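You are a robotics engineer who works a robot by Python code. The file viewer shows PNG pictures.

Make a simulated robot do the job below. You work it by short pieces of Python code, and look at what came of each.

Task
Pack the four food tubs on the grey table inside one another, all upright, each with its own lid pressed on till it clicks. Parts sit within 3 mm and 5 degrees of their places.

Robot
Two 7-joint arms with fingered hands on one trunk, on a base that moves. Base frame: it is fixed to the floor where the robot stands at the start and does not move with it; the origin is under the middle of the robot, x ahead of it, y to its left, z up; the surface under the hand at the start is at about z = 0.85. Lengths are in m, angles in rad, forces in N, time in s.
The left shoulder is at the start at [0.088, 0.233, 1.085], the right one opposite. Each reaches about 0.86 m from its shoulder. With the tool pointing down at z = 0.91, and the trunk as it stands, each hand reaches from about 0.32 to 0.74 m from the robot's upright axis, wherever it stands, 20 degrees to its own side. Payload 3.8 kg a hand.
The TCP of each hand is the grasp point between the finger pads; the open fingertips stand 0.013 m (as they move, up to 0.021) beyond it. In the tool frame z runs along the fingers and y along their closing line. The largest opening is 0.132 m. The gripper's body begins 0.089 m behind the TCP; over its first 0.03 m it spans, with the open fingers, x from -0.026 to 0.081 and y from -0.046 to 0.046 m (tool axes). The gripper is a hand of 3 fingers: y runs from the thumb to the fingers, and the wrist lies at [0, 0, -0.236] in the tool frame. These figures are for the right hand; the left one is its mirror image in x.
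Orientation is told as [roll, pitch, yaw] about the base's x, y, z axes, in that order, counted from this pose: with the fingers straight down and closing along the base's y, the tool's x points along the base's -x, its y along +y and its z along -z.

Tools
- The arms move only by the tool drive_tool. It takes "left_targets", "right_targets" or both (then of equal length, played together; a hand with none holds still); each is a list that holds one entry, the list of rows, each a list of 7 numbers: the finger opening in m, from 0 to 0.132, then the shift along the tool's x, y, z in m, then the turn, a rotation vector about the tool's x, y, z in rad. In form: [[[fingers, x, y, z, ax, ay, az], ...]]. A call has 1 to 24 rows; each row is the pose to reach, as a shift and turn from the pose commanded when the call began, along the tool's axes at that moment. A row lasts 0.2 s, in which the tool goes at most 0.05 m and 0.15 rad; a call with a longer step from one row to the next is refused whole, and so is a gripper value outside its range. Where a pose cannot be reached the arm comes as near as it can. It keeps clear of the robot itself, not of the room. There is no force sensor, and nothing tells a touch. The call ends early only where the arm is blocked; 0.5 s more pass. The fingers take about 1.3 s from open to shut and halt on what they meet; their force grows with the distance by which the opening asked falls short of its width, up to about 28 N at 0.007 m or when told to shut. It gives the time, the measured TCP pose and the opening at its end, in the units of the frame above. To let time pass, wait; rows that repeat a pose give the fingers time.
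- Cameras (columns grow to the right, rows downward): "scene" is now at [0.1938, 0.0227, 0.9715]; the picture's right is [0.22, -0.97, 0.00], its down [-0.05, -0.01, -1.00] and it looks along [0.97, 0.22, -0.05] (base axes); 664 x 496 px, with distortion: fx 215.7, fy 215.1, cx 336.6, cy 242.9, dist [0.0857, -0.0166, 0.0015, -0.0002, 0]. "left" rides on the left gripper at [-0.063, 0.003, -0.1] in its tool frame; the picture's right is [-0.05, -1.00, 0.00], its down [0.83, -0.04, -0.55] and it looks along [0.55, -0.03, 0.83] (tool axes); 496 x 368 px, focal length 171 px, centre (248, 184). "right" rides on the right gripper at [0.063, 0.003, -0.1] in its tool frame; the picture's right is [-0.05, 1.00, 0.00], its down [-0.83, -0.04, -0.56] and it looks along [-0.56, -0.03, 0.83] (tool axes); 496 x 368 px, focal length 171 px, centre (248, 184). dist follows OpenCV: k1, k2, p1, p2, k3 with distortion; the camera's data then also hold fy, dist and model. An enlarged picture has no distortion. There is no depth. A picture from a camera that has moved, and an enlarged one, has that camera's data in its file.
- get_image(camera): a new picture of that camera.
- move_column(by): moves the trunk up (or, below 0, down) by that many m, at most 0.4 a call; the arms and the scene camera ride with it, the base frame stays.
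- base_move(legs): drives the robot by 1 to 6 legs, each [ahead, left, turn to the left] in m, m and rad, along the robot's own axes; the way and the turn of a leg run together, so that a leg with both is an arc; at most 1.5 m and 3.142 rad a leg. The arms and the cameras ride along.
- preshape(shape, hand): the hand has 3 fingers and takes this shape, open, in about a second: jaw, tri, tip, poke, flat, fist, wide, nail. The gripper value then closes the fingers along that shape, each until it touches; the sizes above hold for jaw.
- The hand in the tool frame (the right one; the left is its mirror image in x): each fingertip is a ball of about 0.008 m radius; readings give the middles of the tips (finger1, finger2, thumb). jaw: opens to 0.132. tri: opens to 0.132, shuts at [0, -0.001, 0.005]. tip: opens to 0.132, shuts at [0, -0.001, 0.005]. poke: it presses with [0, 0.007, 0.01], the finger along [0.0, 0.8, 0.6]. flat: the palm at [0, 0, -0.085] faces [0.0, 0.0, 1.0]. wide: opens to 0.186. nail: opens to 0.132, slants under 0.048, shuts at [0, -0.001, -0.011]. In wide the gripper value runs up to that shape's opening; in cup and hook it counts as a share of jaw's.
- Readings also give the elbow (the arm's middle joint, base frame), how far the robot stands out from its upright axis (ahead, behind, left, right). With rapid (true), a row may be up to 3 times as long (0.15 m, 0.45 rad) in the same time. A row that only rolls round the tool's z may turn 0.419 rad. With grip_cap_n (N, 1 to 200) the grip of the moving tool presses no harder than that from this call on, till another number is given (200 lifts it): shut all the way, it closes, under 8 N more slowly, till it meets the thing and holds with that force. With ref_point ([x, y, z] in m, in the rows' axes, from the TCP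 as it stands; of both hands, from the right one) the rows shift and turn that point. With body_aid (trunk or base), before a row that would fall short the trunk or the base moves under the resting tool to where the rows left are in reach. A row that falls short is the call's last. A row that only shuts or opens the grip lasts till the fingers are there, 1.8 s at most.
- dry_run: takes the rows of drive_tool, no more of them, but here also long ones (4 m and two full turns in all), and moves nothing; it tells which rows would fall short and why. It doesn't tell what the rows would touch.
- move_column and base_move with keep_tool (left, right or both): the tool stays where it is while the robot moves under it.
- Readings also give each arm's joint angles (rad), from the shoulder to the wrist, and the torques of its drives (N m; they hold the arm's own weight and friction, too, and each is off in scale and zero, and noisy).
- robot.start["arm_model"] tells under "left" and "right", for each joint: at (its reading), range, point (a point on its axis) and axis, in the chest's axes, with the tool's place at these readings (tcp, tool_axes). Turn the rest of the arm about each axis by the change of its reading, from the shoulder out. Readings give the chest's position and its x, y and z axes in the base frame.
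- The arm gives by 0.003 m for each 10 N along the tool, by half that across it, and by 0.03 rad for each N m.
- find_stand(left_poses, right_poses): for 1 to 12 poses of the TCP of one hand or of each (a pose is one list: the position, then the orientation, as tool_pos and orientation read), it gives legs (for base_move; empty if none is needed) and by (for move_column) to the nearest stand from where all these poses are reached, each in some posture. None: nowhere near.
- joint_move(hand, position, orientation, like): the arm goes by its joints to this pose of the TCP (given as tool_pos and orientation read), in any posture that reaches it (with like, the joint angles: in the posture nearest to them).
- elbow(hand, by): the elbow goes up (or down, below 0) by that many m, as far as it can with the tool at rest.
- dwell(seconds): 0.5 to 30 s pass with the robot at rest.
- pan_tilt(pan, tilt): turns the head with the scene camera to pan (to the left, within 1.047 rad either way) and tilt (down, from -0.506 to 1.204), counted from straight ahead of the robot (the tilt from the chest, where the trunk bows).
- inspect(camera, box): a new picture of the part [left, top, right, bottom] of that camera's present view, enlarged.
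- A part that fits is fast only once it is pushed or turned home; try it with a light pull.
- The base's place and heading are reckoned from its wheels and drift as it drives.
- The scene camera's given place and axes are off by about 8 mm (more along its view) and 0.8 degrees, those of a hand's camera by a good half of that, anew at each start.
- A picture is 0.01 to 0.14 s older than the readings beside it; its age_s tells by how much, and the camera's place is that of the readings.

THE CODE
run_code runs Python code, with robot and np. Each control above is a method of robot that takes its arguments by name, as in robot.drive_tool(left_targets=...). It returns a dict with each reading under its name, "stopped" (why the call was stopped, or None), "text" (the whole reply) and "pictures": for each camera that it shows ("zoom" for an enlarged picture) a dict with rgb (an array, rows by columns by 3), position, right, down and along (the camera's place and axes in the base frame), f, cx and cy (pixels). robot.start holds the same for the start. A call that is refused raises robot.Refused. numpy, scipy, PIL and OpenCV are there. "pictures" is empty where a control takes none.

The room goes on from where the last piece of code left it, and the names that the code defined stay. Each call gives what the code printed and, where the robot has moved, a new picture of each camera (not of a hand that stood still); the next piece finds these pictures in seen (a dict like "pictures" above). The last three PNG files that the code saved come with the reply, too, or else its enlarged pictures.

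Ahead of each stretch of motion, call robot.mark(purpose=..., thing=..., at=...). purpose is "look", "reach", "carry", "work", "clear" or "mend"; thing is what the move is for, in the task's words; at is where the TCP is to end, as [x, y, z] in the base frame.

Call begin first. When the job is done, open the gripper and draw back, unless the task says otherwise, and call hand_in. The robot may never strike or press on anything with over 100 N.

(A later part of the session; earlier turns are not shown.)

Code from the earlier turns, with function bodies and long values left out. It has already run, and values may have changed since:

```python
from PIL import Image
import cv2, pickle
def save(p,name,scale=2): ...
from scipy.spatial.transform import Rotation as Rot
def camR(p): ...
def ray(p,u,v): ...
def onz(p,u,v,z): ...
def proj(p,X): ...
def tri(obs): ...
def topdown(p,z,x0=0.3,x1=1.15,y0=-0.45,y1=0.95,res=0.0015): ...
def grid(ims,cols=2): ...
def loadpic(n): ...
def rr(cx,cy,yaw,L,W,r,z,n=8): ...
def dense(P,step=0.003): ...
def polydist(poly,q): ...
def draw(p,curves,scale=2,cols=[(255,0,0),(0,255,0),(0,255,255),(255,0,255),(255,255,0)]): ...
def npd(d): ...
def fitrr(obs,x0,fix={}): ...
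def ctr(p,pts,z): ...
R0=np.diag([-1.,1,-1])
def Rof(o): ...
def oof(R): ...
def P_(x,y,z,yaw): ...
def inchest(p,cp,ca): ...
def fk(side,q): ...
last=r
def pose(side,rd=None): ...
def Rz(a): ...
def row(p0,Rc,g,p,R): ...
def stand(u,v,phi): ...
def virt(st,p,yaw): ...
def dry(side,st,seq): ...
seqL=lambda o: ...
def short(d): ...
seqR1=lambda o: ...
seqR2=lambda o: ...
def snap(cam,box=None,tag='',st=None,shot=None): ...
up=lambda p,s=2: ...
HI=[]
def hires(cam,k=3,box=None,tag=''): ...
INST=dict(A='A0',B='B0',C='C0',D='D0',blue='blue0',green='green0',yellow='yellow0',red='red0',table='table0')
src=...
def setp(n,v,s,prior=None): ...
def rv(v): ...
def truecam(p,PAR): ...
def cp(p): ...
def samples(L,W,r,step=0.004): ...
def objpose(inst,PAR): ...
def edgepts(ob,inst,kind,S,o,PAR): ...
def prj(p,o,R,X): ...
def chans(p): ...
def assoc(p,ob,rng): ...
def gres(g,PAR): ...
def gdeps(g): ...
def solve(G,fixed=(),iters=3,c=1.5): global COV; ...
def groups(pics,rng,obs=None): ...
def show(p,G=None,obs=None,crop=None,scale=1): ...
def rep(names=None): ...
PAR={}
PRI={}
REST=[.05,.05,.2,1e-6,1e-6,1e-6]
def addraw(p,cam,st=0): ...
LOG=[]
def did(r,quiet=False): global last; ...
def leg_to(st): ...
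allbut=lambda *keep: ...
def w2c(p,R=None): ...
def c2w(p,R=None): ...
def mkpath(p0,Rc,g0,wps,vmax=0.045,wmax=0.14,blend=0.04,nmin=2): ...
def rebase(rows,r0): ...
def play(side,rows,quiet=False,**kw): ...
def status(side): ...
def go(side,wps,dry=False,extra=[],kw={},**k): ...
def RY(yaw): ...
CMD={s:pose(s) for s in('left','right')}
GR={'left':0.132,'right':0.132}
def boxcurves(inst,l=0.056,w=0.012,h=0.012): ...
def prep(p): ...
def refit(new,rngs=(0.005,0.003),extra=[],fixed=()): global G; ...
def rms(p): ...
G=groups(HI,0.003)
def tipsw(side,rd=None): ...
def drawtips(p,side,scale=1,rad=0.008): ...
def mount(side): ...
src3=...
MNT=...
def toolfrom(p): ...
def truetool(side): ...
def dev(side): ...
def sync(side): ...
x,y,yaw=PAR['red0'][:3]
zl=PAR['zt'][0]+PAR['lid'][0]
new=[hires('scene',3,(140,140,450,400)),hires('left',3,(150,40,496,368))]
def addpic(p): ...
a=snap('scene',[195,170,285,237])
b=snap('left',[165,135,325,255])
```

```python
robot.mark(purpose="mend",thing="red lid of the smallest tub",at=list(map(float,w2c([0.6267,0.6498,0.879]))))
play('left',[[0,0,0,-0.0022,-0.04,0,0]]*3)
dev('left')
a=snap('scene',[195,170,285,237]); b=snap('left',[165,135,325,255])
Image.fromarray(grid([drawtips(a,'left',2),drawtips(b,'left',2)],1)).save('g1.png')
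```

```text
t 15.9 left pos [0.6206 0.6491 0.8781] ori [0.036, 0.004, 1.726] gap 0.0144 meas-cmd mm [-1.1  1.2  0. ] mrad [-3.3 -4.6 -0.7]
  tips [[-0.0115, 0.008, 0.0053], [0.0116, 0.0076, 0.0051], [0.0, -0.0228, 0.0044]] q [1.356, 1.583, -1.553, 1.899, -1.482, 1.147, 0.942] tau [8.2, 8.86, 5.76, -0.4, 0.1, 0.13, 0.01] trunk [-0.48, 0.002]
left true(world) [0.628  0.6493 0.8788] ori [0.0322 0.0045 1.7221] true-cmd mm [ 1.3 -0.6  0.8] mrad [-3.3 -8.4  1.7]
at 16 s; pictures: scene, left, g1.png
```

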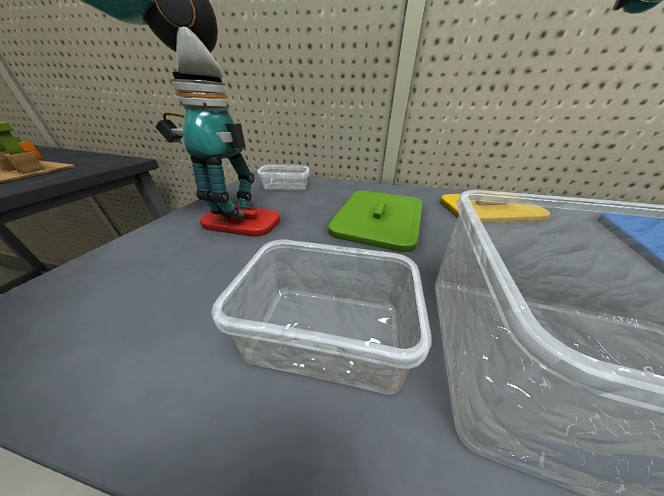

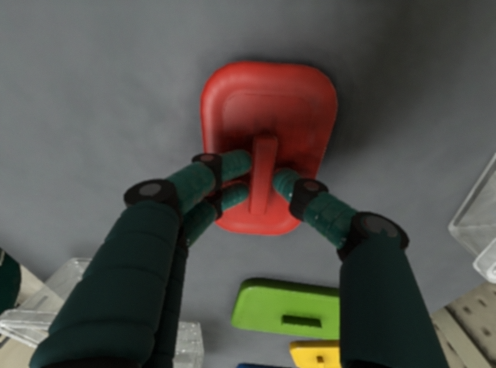

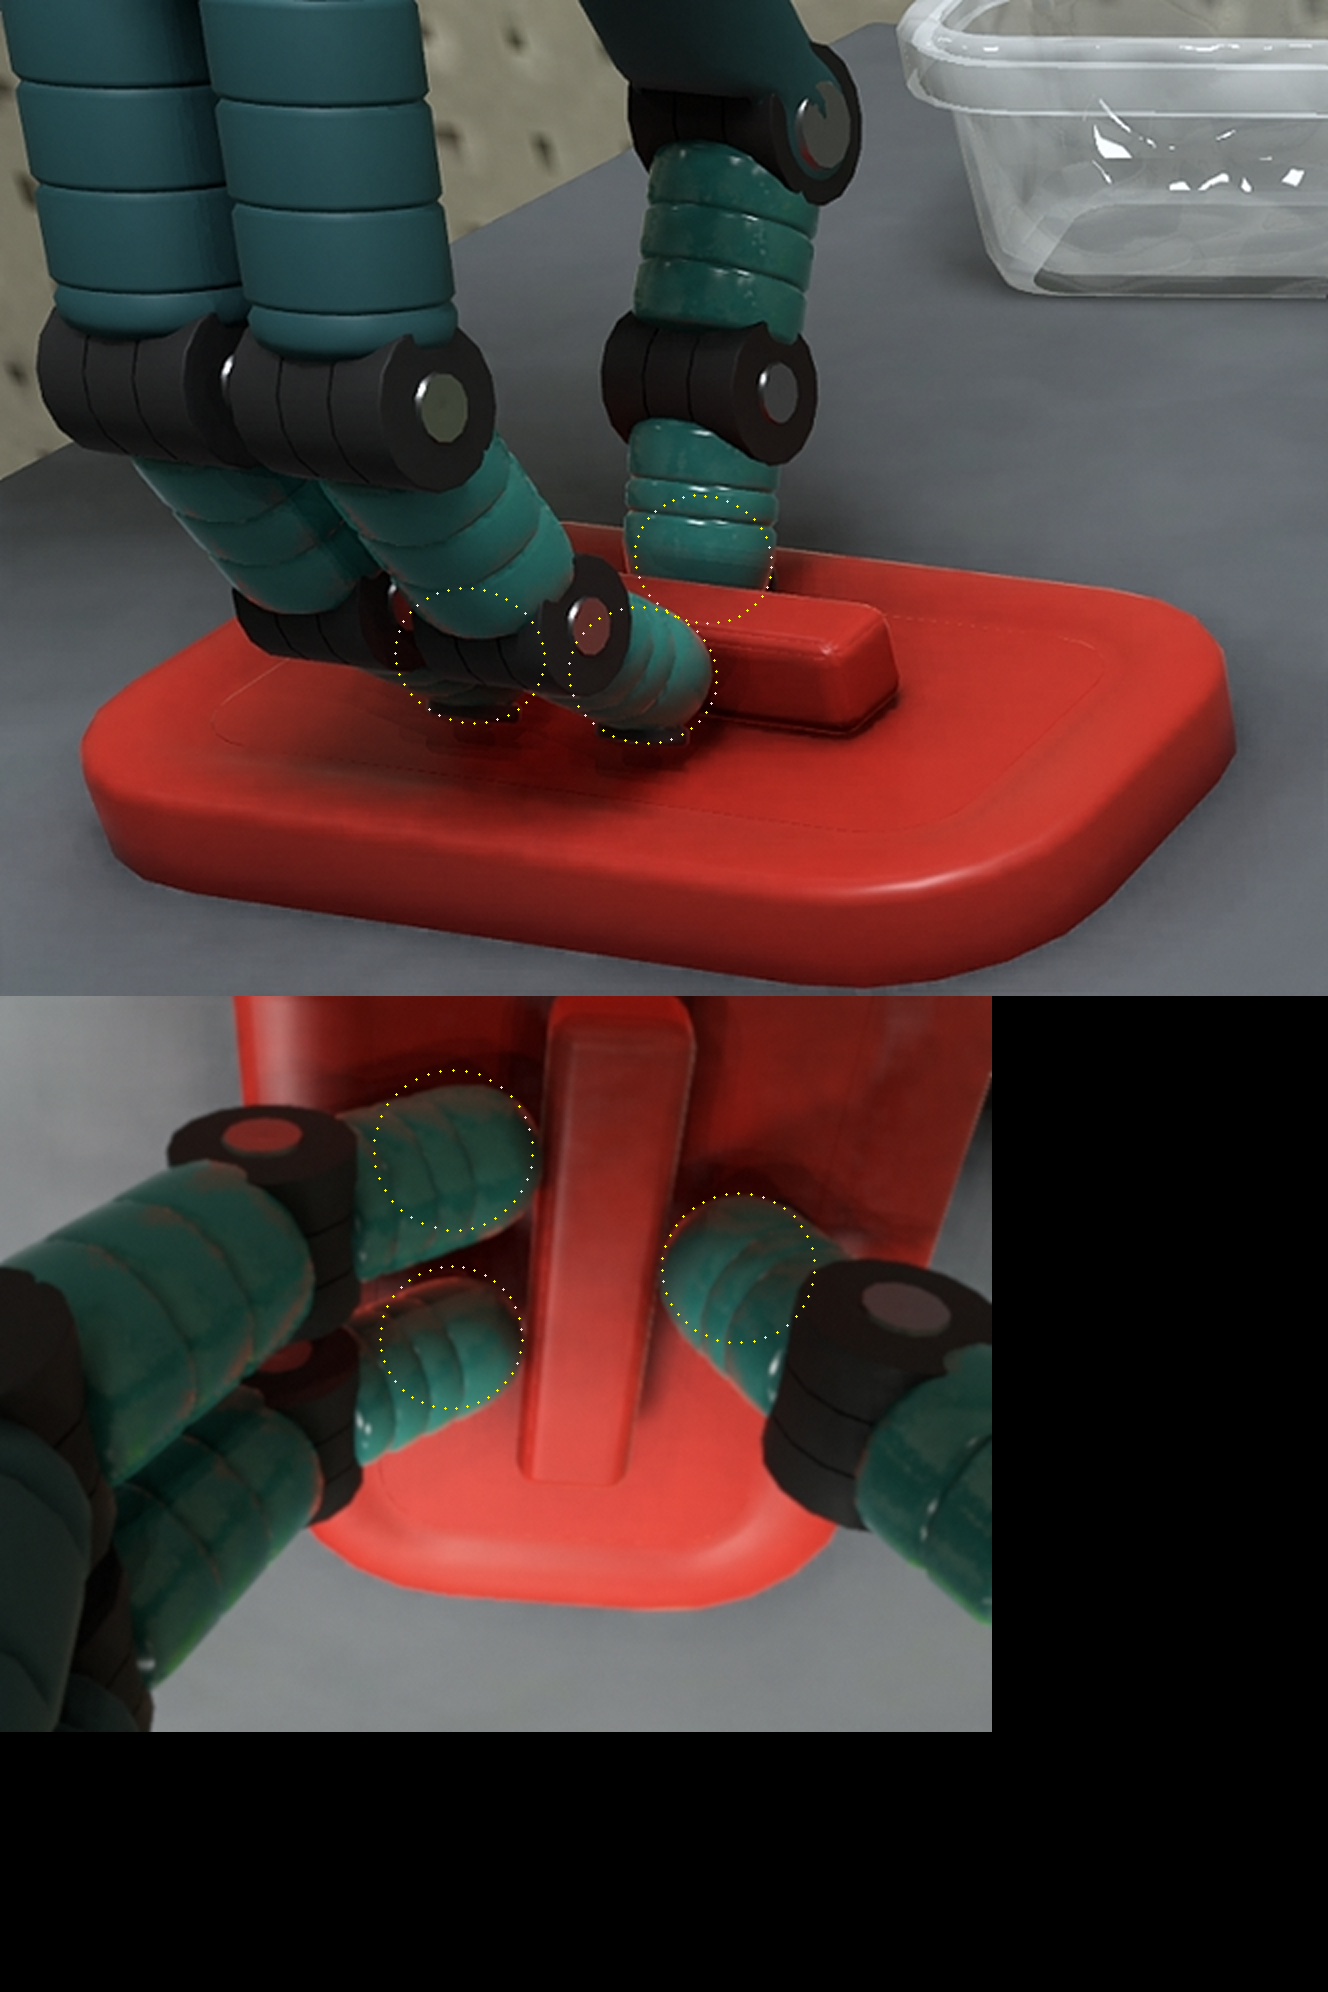

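```python
src4=r'''
def T_(p,R): T=np.eye(4); T[:3,:3]=R; T[:3,3]=p; return T
inv=np.linalg.inv
def toolw(p):
    R=camR(p).T; U,_,Vt=np.linalg.svd(R); R=U@Vt; m=PAR['pic%d'%p['id']]; o=np.array(p['position'])+R@m[:3]; R=R@rv(m[3:])@MNT[p['cam']][1].T
    return T_(*c2w(o-R@MNT[p['cam']][0],R))
def Tobj(inst): return T_(*objpose(inst,PAR))
def vecof(T):
    R=T[:3,:3]; yaw=np.arctan2(R[1,0]-R[0,1],R[0,0]+R[1,1]); r=Rot.from_matrix(Rz(-yaw)@R).as_rotvec(); return np.array([T[0,3],T[1,3],yaw,T[2,3]-PAR['zt'][0],r[0],r[1]])
NI={}
def newinst(ob,T,sig=(.01,.01,.1,.01,.1,.1)):
    NI[ob]=NI.get(ob,0)+1; n='%s%d'%(ob,NI[ob]); setp(n,vecof(T),list(sig)); INST[ob]=n; return n
def flat(x,y,yaw,z): return T_([x,y,z],Rz(yaw))
def look(cams,rngs=(0.008,0.005,0.003,0.002),obs=None,pre=None):
    global G
    new=[hires(c,k,b) for c,k,b in cams]
    for p in new:
        addpic(p)
        if pre: pre(p)
    settle(new,rngs); return new
def settle(new,rngs=(0.008,0.005,0.003,0.002),full=True):
    global G
    old=[g for g in G if not any(g.get('p') is p for p in new)]; used={n for g in old for n in gdeps(g)}
    for rng in rngs:
        Gn=[g for p in new for ob,inst in p['inst'].items() if inst for g in assoc(p,ob,min(rng,0.004) if inst in used else rng)]
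        solve(Gn,fixed=tuple(['=%s'%n for n in used]),c=max(1.5,rng*500),iters=2)
    G=old+Gn
    if full: solve(G,iters=2)
    for p in new: print(p['id'],p['cam'],rms(p),np.round(PAR['pic%d'%p['id']]*1000,1),{ob:sum(len(g['q']) for g in Gn if g['p'] is p and g['ob']==ob) for ob in p['inst'] if any(g['p'] is p and g['ob']==ob for g in Gn)})
def goT(side,Tnow,Ts,gs=None,**k):
    CMD[side]=w2c(Tnow[:3,3],Tnow[:3,:3]); return go(side,[(T[:3,3],T[:3,:3],GR[side] if gs is None else gs[i]) for i,T in enumerate(Ts)],**k)
def up_(T,dz,dx=0,dy=0): T=T.copy(); T[:3,3]+=[dx,dy,dz]; return T
def cmdw(side): return T_(*c2w(*CMD[side]))
def saveviews(new,obs=None):
    for p,n in zip(new,('g1','g2','g3')): Image.fromarray(show(p,G,obs)).save(n+'.png')
'''
open('mv3.py','w').write(src4); exec(src4)
src=src.replace("not any(n.startswith(f) for f in fixed)})","not any(n.startswith(f) or f=='='+n for f in fixed)})"); open('ba.py','w').write(src); exec(src)
def addpic(p):
    if 'pic%d'%p['id'] not in PAR: setp('pic%d'%p['id'],np.zeros(6),([0.0003]*3+[0.0005]*3) if p['cam']=='scene' else ([0.0008]*3+[0.0012]*3))
newinst('red',up_(Tobj('red0'),0,0.007,0.001),(.01,.01,.1,.001,.02,.02))
new=look([('scene',3,(140,140,450,400)),('left',3,(150,40,496,368))])
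rep([INST['red'],'D0','cam_left','zt'])
Tt=toolw(new[1]); HOLD=inv(Tt)@Tobj(INST['red']); print(Tt,HOLD)
x,y,yaw=PAR['D0'][:3]; zr=PAR['zt'][0]+PAR['dD'][3]
Tg=flat(x,y,yaw,zr+0.025)@inv(HOLD)
robot.mark(purpose="carry",thing="red lid onto the smallest tub",at=list(map(float,w2c(Tg[:3,3]-[0,0,0.033]))))
T1=Tt.copy(); T1[2,3]=Tg[2,3]+0.012
goT('left',Tt,[T1,up_(Tg,0.012,-0.04),Tg],vmax=0.035,blend=0.035)
```

```text
13 scene (435, 0.17) [-0.1 -0.   0.  -0.1  0.1 -0.2] {'C': 142, 'D': 101, 'green': 124, 'yellow': 17, 'red': 51}
14 left (161, 0.11) [-0.6 -0.6 -0.6  1.  -1.2 -0.4] {'A': 5, 'D': 20, 'blue': 9, 'green': 60, 'yellow': 39, 'red': 28}
red1      [ 0.6329  0.6491  1.717  -0.0002 -0.0037  0.0001] +- [1.  1.  5.  0.2 3.7 2.6]
D0        [0.8241 0.678  1.9616 0.     0.     0.    ] +- [1.2 1.3 2.9 0.  0.  0. ]
cam_left  [-0.0021 -0.003   0.0099  0.0016 -0.0046 -0.0076] +- [0.5 1.1 1.5 0.6 1.3 1.8]
zt        [0.8519] +- [1.9]
[[ 0.1506 -0.9881 -0.0325  0.627 ]
 [-0.9886 -0.1504 -0.0087  0.6496]
 [ 0.0037  0.0335 -0.9994  0.879 ]
 [ 0.      0.      0.      1.    ]] [[-1.     -0.0049  0.0036  0.0013]
 [-0.0048  0.9993  0.0372 -0.0067]
 [-0.0037  0.0372 -0.9993  0.0271]
 [ 0.      0.      0.      1.    ]]
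10 rows; every row is in reach
t 18.4 left pos [0.813  0.6763 0.9474] ori [0.039, 0.004, 1.969] gap 0.0 meas-cmd mm [-0.2 -0.4 -1.4] mrad [-1.1  1.5 -3.6]
  tips [[-0.0117, 0.0006, 0.003], [0.0122, 0.0006, 0.0028], [0.0004, -0.0018, 0.0016]] q [1.513, 1.103, -1.464, 0.791, -1.318, 1.484, 0.593] tau [14.79, 9.86, 4.39, -1.17, -0.11, -0.08, -0.01] trunk [-0.48, 0.002]
at 18 s; pictures: scene, left, 177_zoom.png, 178_zoom.png, 179_zoom.png
```

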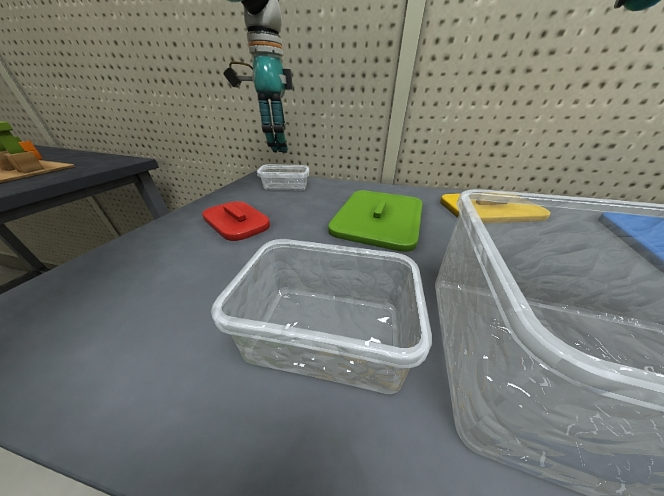

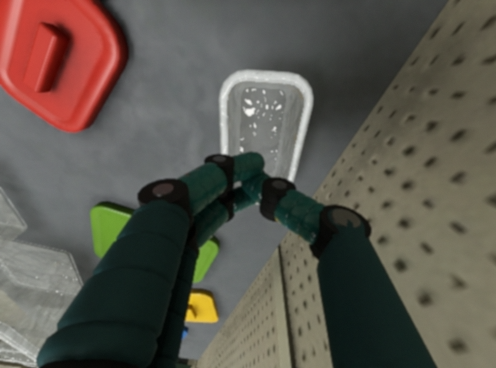

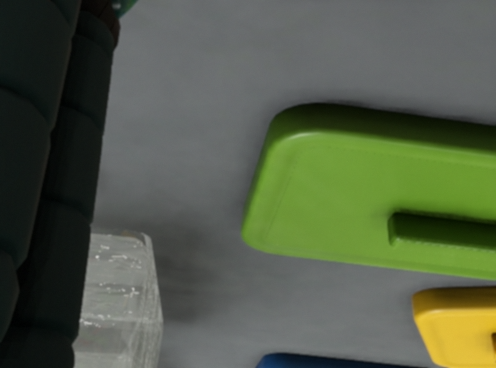

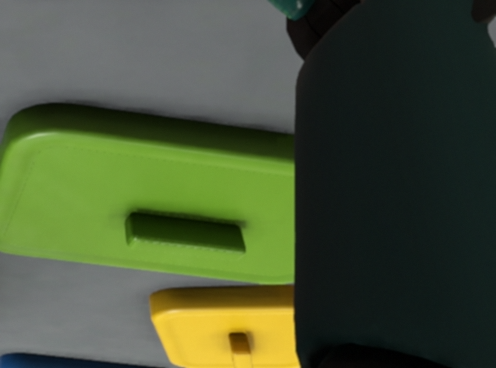

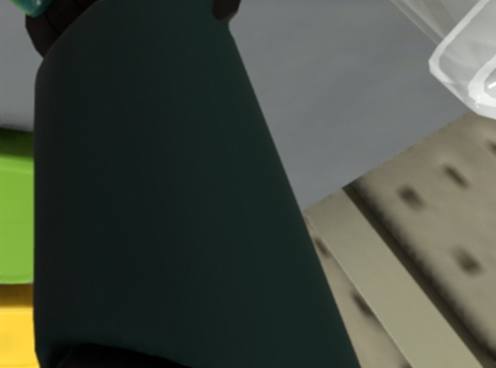

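```python
bg=b; ag=a
def toolplane(p,u,v,xp):
    q=dict(p); m=PAR['cam_'+p['cam']]; pc,Rc=MNT[p['cam']]; R=Rc@rv(m[3:]); q.update(position=pc+Rc@m[:3],right=R[:,0],down=R[:,1],along=R[:,2])
    d=ray(q,u,v); return q['position']+d*(xp-q['position'][0])/d[0]
print('finger pin',toolplane(bg,131,69.5,-0.021),'thumb pin',toolplane(bg,452.5,156,-0.010))
pl=seen['left']; pl=dict(pl,cam='left')
print('now: finger pins',toolplane(pl,217,158,-0.021),toolplane(pl,160,188,-0.023),'thumb pins',toolplane(pl,281,183,-0.010),toolplane(pl,345,216,-0.012))
sc=cp(dict(seen['scene'],cam='scene',id=-1,st=1)); zt=PAR['zt'][0]
e=np.array([onz(sc,*q,zt+0.024) for q in [(226,204),(243,216)]]); print(e,np.arctan2(*(e[0]-e[1])[1::-1]))
m=e.mean(0); newinst('red',flat(m[0],m[1],np.arctan2(*(e[0]-e[1])[1::-1]),zt),REST)
new=[hires('scene',3,(140,100,450,400)),hires('left',3,(0,0,340,340))]
for p in new: addpic(p)
settle(new,(0.015,0.01,0.005,0.003))
rep([INST['red'],'D0','cam_left','zt','lid'])
saveviews(new)
a=snap('scene',[235,110,315,170]); b=snap('scene',[200,190,280,250]); c=snap('right',[330,130,496,270]); d=snap('left',[180,130,320,235])
Image.fromarray(grid([a['rgb'],b['rgb'],cv2.resize(c['rgb'],(664,493)),cv2.resize(d['rgb'],(664,493))])).save('g3.png')
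```

```text
finger pin [-0.021   0.0254 -0.0088] thumb pin [-0.01   -0.0314 -0.0137]
now: finger pins [-0.021   0.0201 -0.0086] [-0.023   0.0355 -0.0402] thumb pins [-0.01   -0.0148 -0.0125] [-0.012  -0.0373 -0.0384]
[[0.6422 0.6882 0.8759]
 [0.6167 0.6272 0.8759]] 1.1739324660817327
15 scene (447, 0.16) [-0.  -0.   0.  -0.   0.1  0. ] {'C': 142, 'D': 100, 'green': 124, 'yellow': 17, 'red': 64}
16 left (260, 0.26) [-0.6  0.1  0.   1.   0.  -0.4] {'A': 67, 'C': 18, 'D': 45, 'blue': 10, 'green': 50, 'yellow': 49, 'red': 18, 'table': 3}
red2      [0.6297 0.6596 1.1759 0.     0.     0.    ] +- [0.9 0.9 4.7 0.  0.  0. ]
D0        [0.8244 0.6788 1.9624 0.     0.     0.    ] +- [1.1 1.1 2.6 0.  0.  0. ]
cam_left  [-0.0022 -0.0033  0.01    0.0019 -0.0042 -0.0082] +- [0.5 1.1 1.5 0.6 1.2 1.6]
zt        [0.8514] +- [1.8]
lid       [ 0.0118  0.0015 -0.0005] +- [0.1 0.2 0.2]
at 18 s; pictures: g1.png, g2.png, g3.png
```

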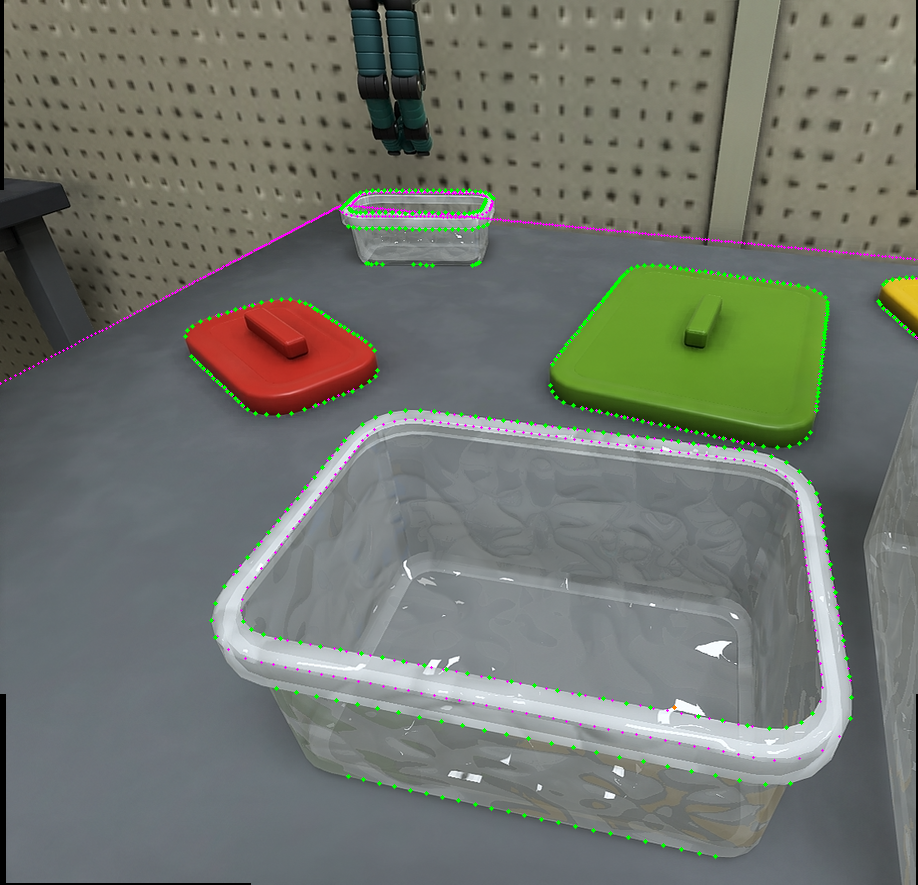

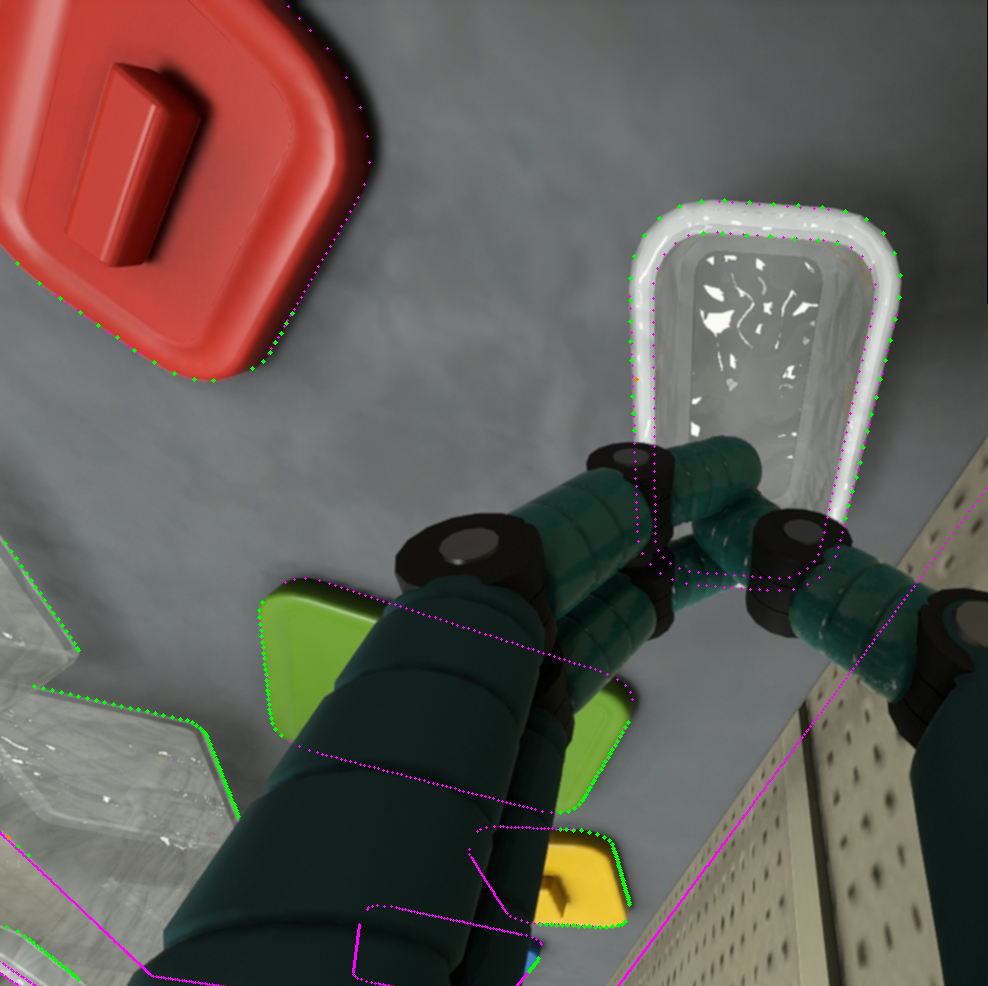

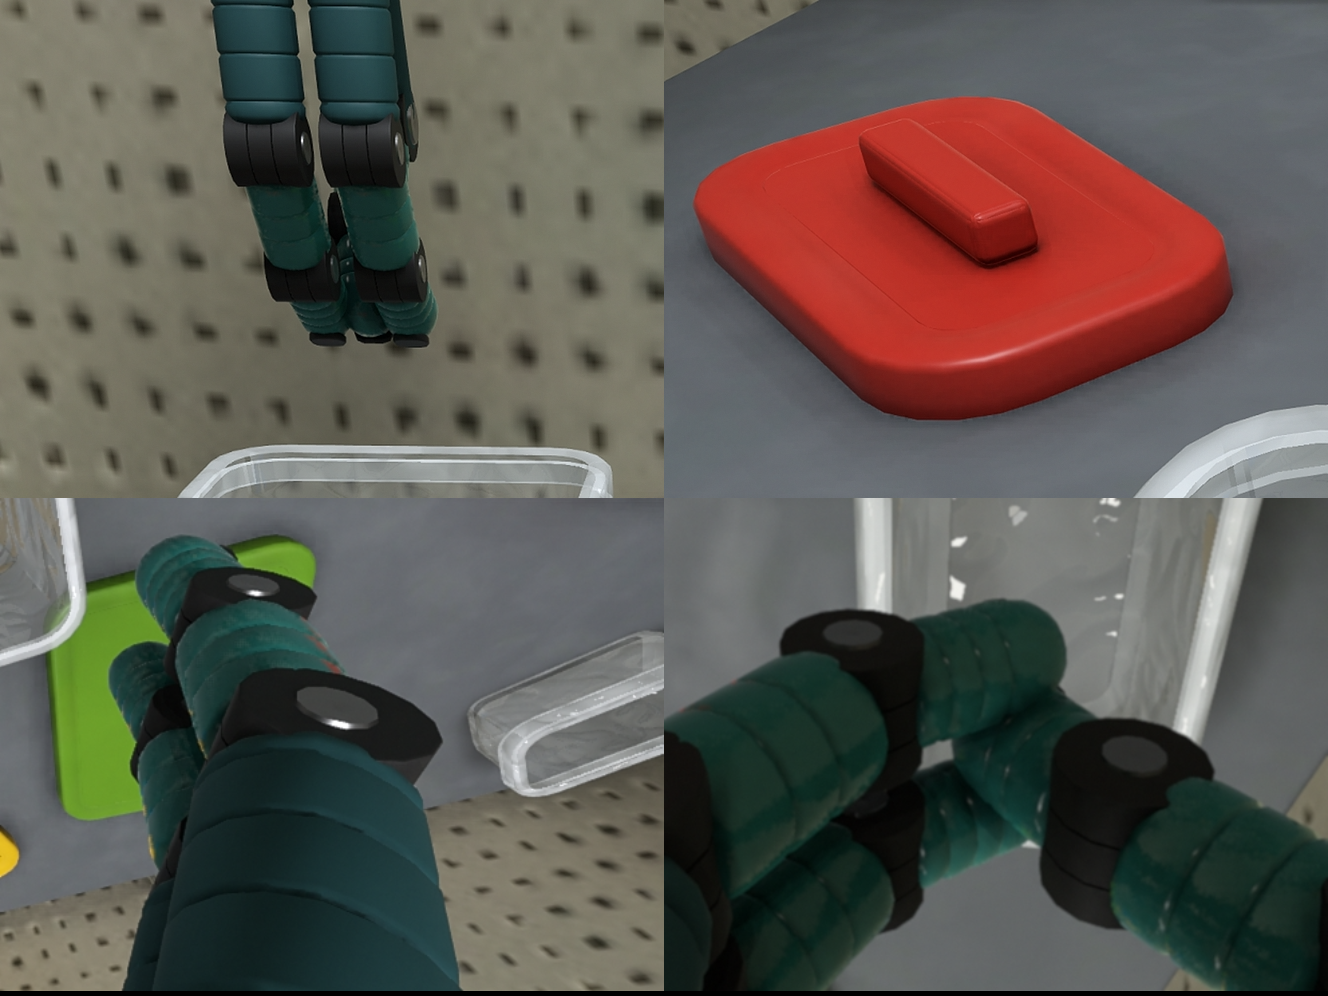

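```python
ltop=PAR['zt'][0]+PAR['lid'][0]; print('lid top',ltop)
for i in (9,12,14,16): print(i,toolw(HI[i])[:3,3], 'above lid top',toolw(HI[i])[2,3]-ltop, HI[i]['rd']['left_tool_pos'])
def drawtips2(p,Tt,tips,scale=2,boxes=[],rad=0.008):
    q=prep(p); im=draw(q,boxes,scale,cols=[(0,255,255)])
    for X in np.array(tips)@Tt[:3,:3].T+Tt[:3,3]:
        d=X-q['position']; d/=np.linalg.norm(d); e1=np.cross(d,[1,0,0.1]); e1/=np.linalg.norm(e1); e2=np.cross(d,e1)
        for u in proj(q,np.array([X+rad*(np.cos(t)*e1+np.sin(t)*e2) for t in np.linspace(0,6.283,40)]+[X]+[X-[0,0,k*0.001] for k in(8,10,12)])): cv2.circle(im,tuple(int(round((x+.5)*scale-.5)) for x in u),1,(255,255,0),-1)
    return im
i1=drawtips2(a,toolw(HI[16]),last['left_fingertips'],4)[1050:1500,1050:1900]
i2=draw(prep(b),boxcurves(INST['red'],0.058,0.014,0.012),4,cols=[(0,255,255)])[400:1150,700:1600]
i3=drawtips2(ag,toolw(HI[14]),HI[14]['rd']['left_fingertips'],4,boxcurves('red1',0.058,0.014,0.012))[950:1600,950:1850]
Image.fromarray(grid([i1,i2,i3])).save('g1.png')
```

```text
lid top 0.8632133132210308
9 [0.629  0.651  0.9618] above lid top 0.09856382935225327 [0.6244, 0.6488, 0.9609]
12 [0.6265 0.6507 0.8789] above lid top 0.01570696134408711 [0.6202, 0.6494, 0.8777]
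14 [0.6271 0.6501 0.8789] above lid top 0.015688948534678393 [0.6206, 0.6491, 0.8781]
16 [0.819  0.6768 0.9478] above lid top 0.08463409964384472 [0.813, 0.6763, 0.9474]
at 18 s; pictures: g1.png
```

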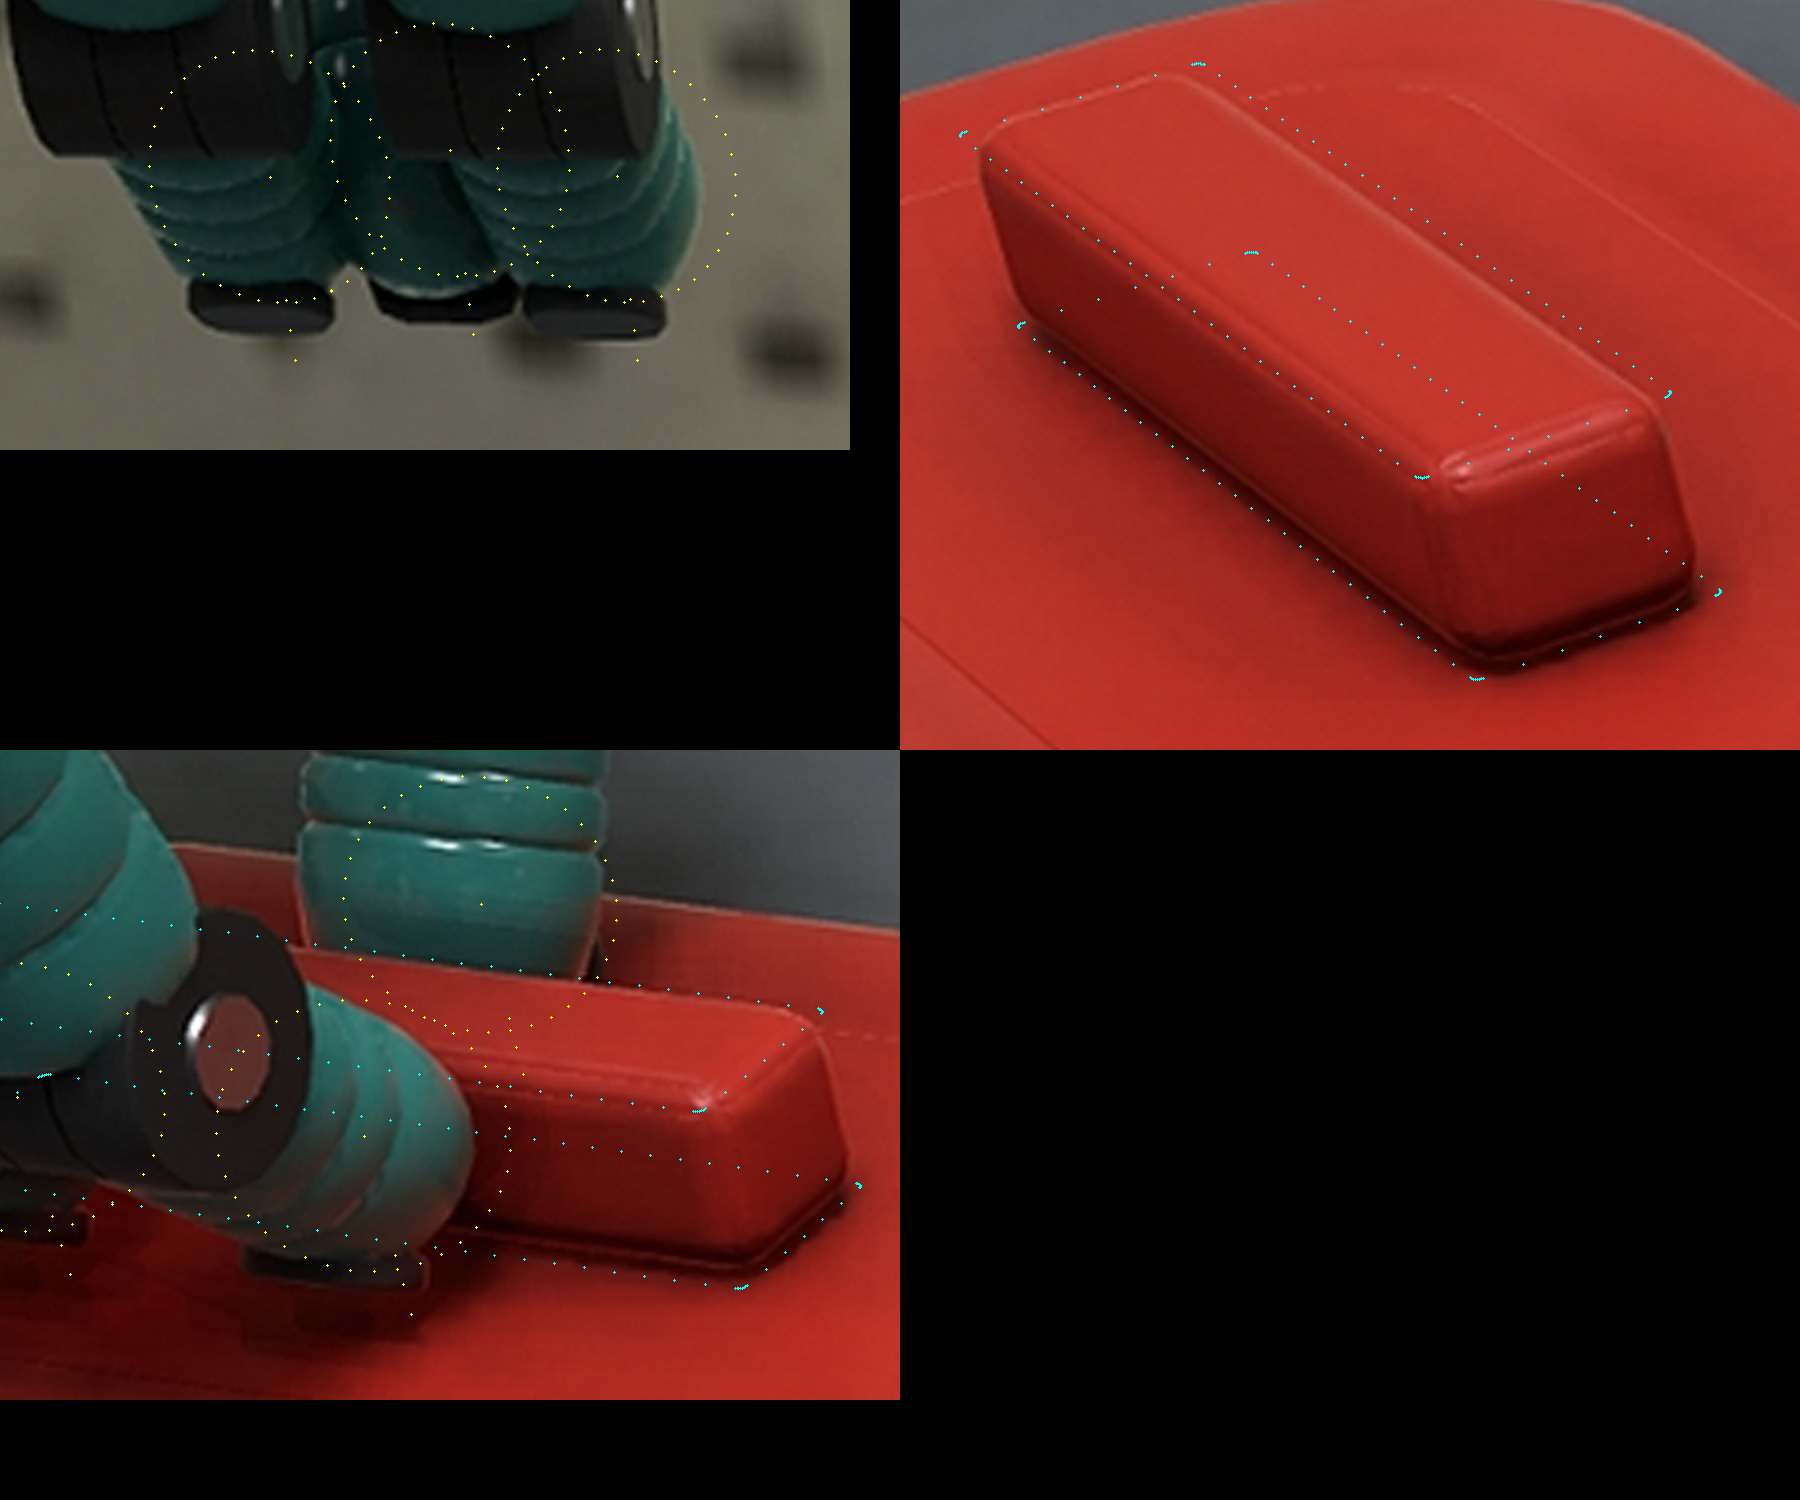

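```python
def graspT(inst,dz,tilt=-0.04,flip=False):
    T=Tobj(inst); R=T[:3,:3]@(Rz(np.pi) if flip else np.eye(3))@R0@rv([tilt,0,0]); return T_(T[:3,3]+T[:3,2]*(PAR['lid'][0]+dz),R)
Tg=graspT(INST['red'],0.0152)
robot.mark(purpose="mend",thing="red lid of the smallest tub",at=list(map(float,w2c(Tg[:3,3]))))
Tt=toolw(HI[16]); Tm=up_(Tg,0.065,0.02)
goT('left',Tt,[Tm,up_(Tg,0.018)],gs=[0.022,0.022],vmax=0.04)
new=look([('scene',3,(140,140,450,400)),('left',3,(150,40,496,368))],rngs=(0.005,0.003,0.002))
rep([INST['red'],'D0','cam_left','zt','lid']); Tt=toolw(new[1]); print(inv(Tt)@graspT(INST['red'],0.0152))
saveviews(new[1:])
```

```text
9 rows; every row is in reach
t 20.6 left pos [0.6216 0.6592 0.8951] ori [0.038, -0.004, 1.183] gap 0.0214 meas-cmd mm [-3.1  1.6 -1.3] mrad [ 2.9 -3.4  1.1]
  tips [[-0.0119, 0.019, 0.0056], [0.0121, 0.0193, 0.006], [-0.0004, -0.0199, 0.0039]] q [1.344, 1.607, -1.494, 1.902, -1.48, 1.215, 0.387] tau [9.19, 8.21, 6.46, -0.89, 0.12, -0.04, -0.04] trunk [-0.48, 0.002]
17 scene (432, 0.14) [-0.1  0.   0.  -0.1  0.1  0. ] {'C': 142, 'D': 96, 'green': 124, 'yellow': 17, 'red': 53}
18 left (249, 0.2) [ 0.9  0.2  0.6  0.8 -0.3 -1.1] {'A': 13, 'C': 127, 'blue': 4, 'green': 49, 'yellow': 20, 'red': 30, 'table': 6}
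red2      [0.6296 0.6596 1.1754 0.     0.     0.    ] +- [0.9 0.8 3.4 0.  0.  0. ]
D0        [0.8244 0.679  1.9625 0.     0.     0.    ] +- [1.1 1.1 2.5 0.  0.  0. ]
cam_left  [-0.0021 -0.0031  0.01    0.0022 -0.0041 -0.0085] +- [0.5 1.1 1.4 0.5 1.1 1.6]
zt        [0.8516] +- [1.8]
lid       [ 0.0118  0.0015 -0.0006] +- [0.1 0.2 0.2]
[[ 1.     -0.0034  0.0051 -0.0001]
 [ 0.0034  1.      0.002  -0.0033]
 [-0.0051 -0.002   1.      0.0184]
 [ 0.      0.      0.      1.    ]]
at 21 s; pictures: scene, left, g1.png
```

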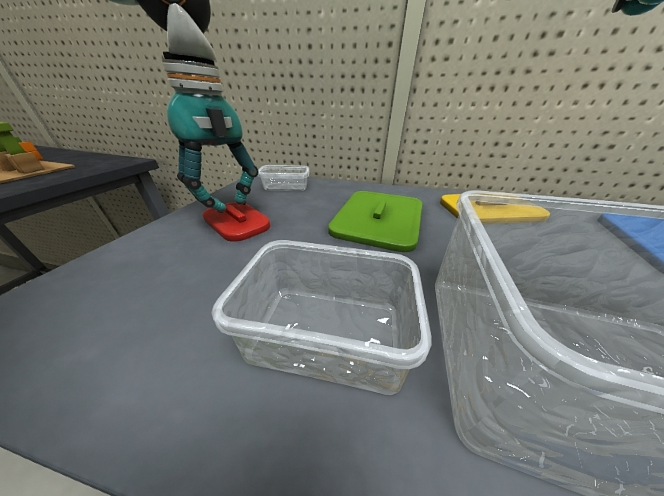

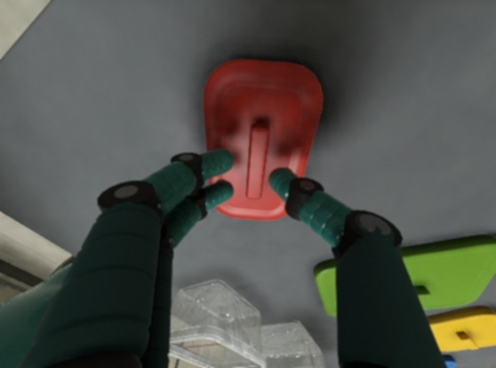

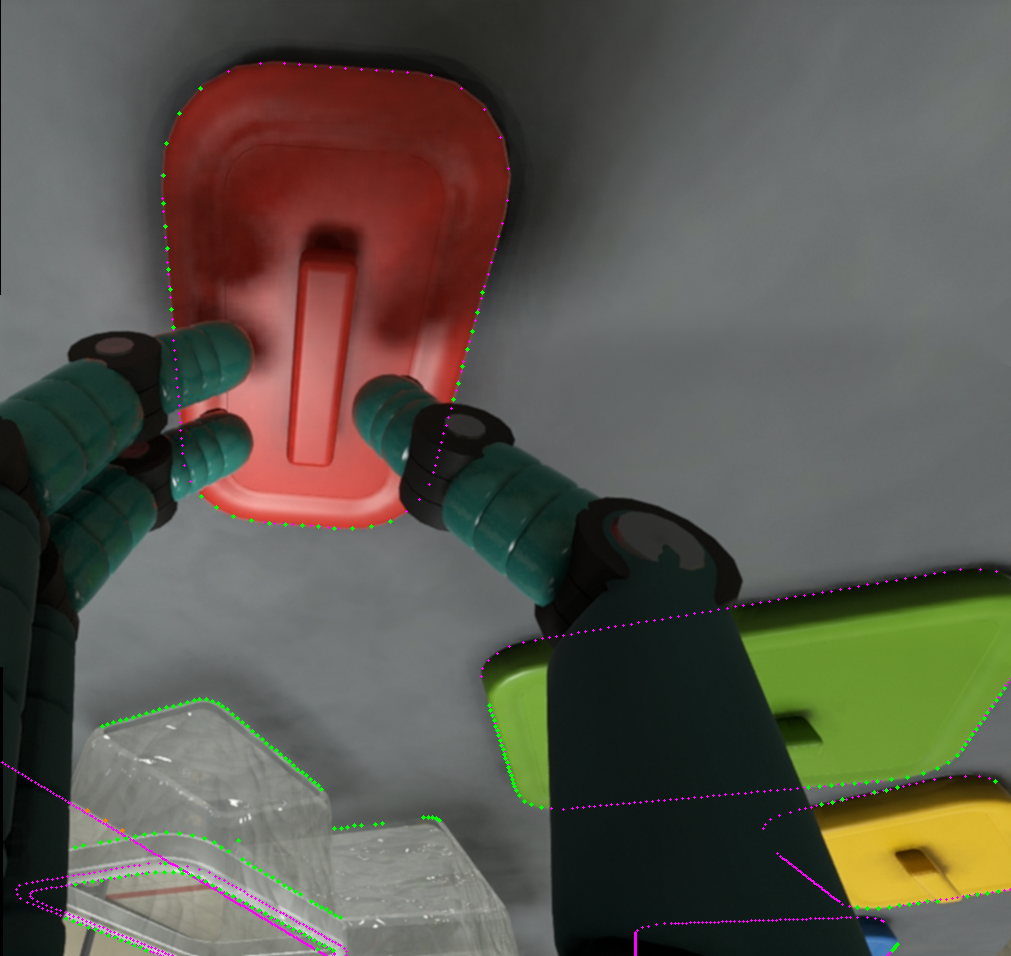

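```python
src=src.replace("    for l in LIDS: ch['m'+l]","    ch['badl']=cv2.dilate(cv2.morphologyEx(((H>70)&(H<99)&(S>70)&(V>25)).astype(np.uint8),cv2.MORPH_OPEN,np.ones((5,5))),np.ones((5,5))).astype(np.float32)\n    for l in LIDS: ch['m'+l]").replace("Bd=smp(ch['bad'],Q)","Bd=smp(ch['badl' if ob in LIDS else 'bad'],Q)").replace("if M is not None and (M[k,j-6]<0.5 or M[k,j+6]>0.5): continue","if M is not None and (M[k,j-6]<0.5 or I[k,j+6]>0.45*I[k,j-6]): continue")
src=src.replace("""def addpic(p):
    if 'pic%d'%p['id'] not in PAR: setp('pic%d'%p['id'],np.zeros(6),[0.0003]*3+[0.0007]*3)""","""def addpic(p):
    if 'pic%d'%p['id'] not in PAR: setp('pic%d'%p['id'],np.zeros(6),([0.0003]*3+[0.0005]*3) if p['cam']=='scene' else ([0.0008]*3+[0.0012]*3))""")
open('ba.py','w').write(src); exec(src)
for p in HI: p.pop('ch',None)
G=groups(HI,0.002); solve(G); rep([INST['red'],'D0','cam_left','zt','lid','dred'])
Tt=toolw(HI[18]); Tg=graspT(INST['red'],0.0150); print(inv(Tt)@Tg)
goT('left',Tt,[up_(Tg,0.010),Tg],vmax=0.012,blend=0.005)
a0=snap('scene',[205,180,275,232])
play('left',[[0,0,0,0,0,0,0]],grip_cap_n=10)
a=snap('scene',[205,180,275,232]); b=snap('left',[185,135,325,240])
Image.fromarray(grid([a0['rgb'],a['rgb'],cv2.resize(b['rgb'],(664,493))])).save('g1.png')
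```

```text
red2      [0.6296 0.6599 1.1743 0.     0.     0.    ] +- [0.9 0.8 2.8 0.  0.  0. ]
D0        [0.8244 0.6792 1.963  0.     0.     0.    ] +- [1.  1.1 2.5 0.  0.  0. ]
cam_left  [-0.0021 -0.0031  0.0099  0.0024 -0.004  -0.0086] +- [0.5 1.1 1.4 0.5 1.1 1.6]
zt        [0.8516] +- [1.8]
lid       [ 0.0117  0.0015 -0.0007] +- [0.1 0.2 0.2]
dred      [0.1306 0.0806 0.0259 0.    ] +- [0.2 0.2 0.2 0. ]
[[ 1.     -0.0046  0.0051 -0.0002]
 [ 0.0046  1.      0.0021 -0.0033]
 [-0.0051 -0.0021  1.      0.0187]
 [ 0.      0.      0.      1.    ]]
2 rows; every row is in reach
t 21.4 left pos [0.6283 0.6588 0.8797] ori [0.039, 0.002, 1.179] gap 0.022 meas-cmd mm [3.6 1.1 1.4] mrad [-2.2 -0.2 -1.1]
  tips [[-0.0119, 0.019, 0.0056], [0.0121, 0.0193, 0.006], [-0.0004, -0.0199, 0.0039]] q [1.314, 1.573, -1.503, 1.868, -1.492, 1.185, 0.372] tau [7.13, 7.68, 4.79, -0.42, 0.14, 0.09, 0.02] trunk [-0.48, 0.002]
t 22.3 left pos [0.6288 0.6583 0.88  ] ori [0.037, 0.002, 1.179] gap 0.0101 meas-cmd mm [4.1 0.6 1.7] mrad [-3.  -2.  -1.1]
  tips [[-0.0119, 0.0164, 0.0054], [0.0115, 0.0166, 0.006], [0.0007, -0.0123, 0.0049]] q [1.314, 1.574, -1.501, 1.869, -1.494, 1.183, 0.374] tau [7.42, 7.7, 4.23, -0.41, 0.28, 0.39, -0.05] trunk [-0.48, 0.002]
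at 22 s; pictures: scene, left, g1.png
```

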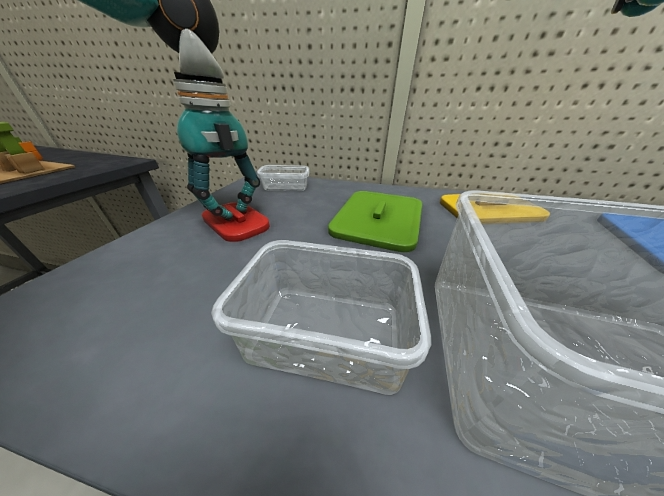

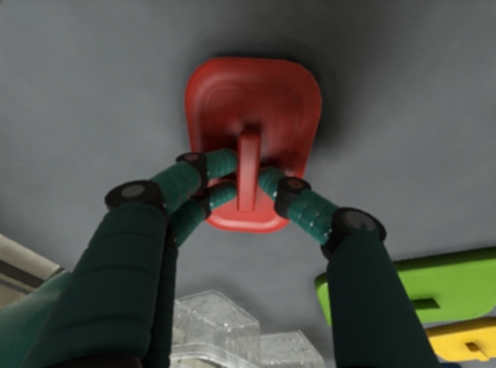

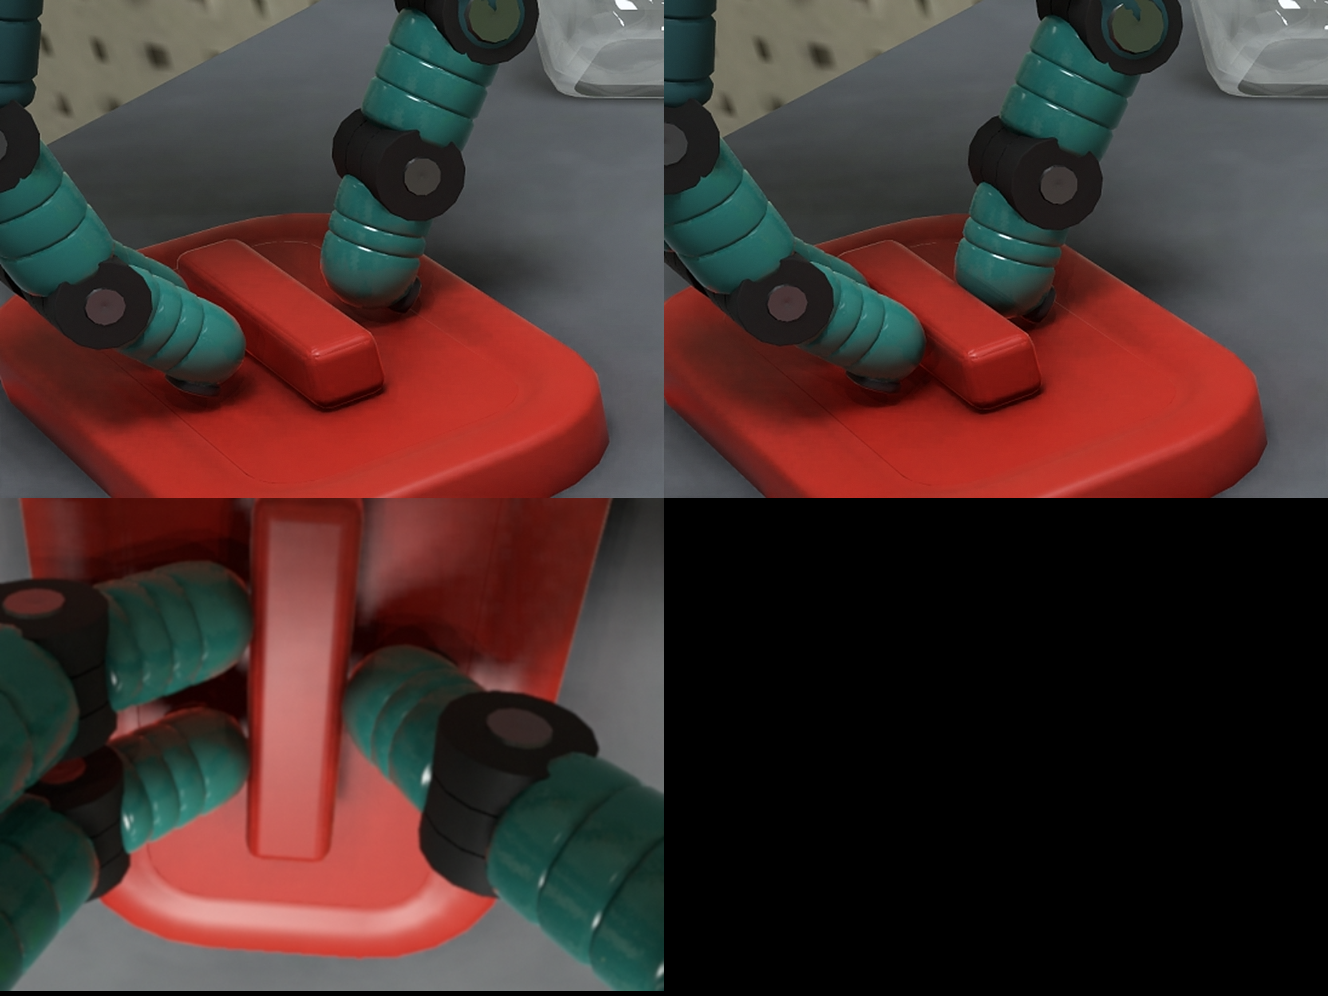

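```python
robot.mark(purpose="carry",thing="red lid onto the smallest tub",at=list(map(float,w2c([0.8244,0.6792,0.915]))))
def vert(side,dzs):
    p,R=CMD[side]; return [[GR[side],*(R.T@[0,0,dz]),0,0,0] for dz in dzs]
play('left',vert('left',[0.003,0.009,0.015]))
a=snap('scene',[200,175,280,240]); b=snap('left',[185,135,325,240])
Image.fromarray(grid([a['rgb'],cv2.resize(b['rgb'],(664,493))])).save('g1.png')
```

```text
t 23.4 left pos [0.627  0.6585 0.8924] ori [0.045, 0.003, 1.175] gap 0.01 meas-cmd mm [ 2.3  0.8 -0.9] mrad [-0.9  5.8 -5.1]
  tips [[-0.0115, 0.0152, 0.0048], [0.0116, 0.015, 0.0049], [-0.0004, -0.0113, 0.0045]] q [1.332, 1.588, -1.487, 1.878, -1.475, 1.216, 0.368] tau [9.59, 9.59, 7.13, -0.6, -0.04, -0.02, 0.01] trunk [-0.48, 0.002]
at 23 s; pictures: scene, left, g1.png
```

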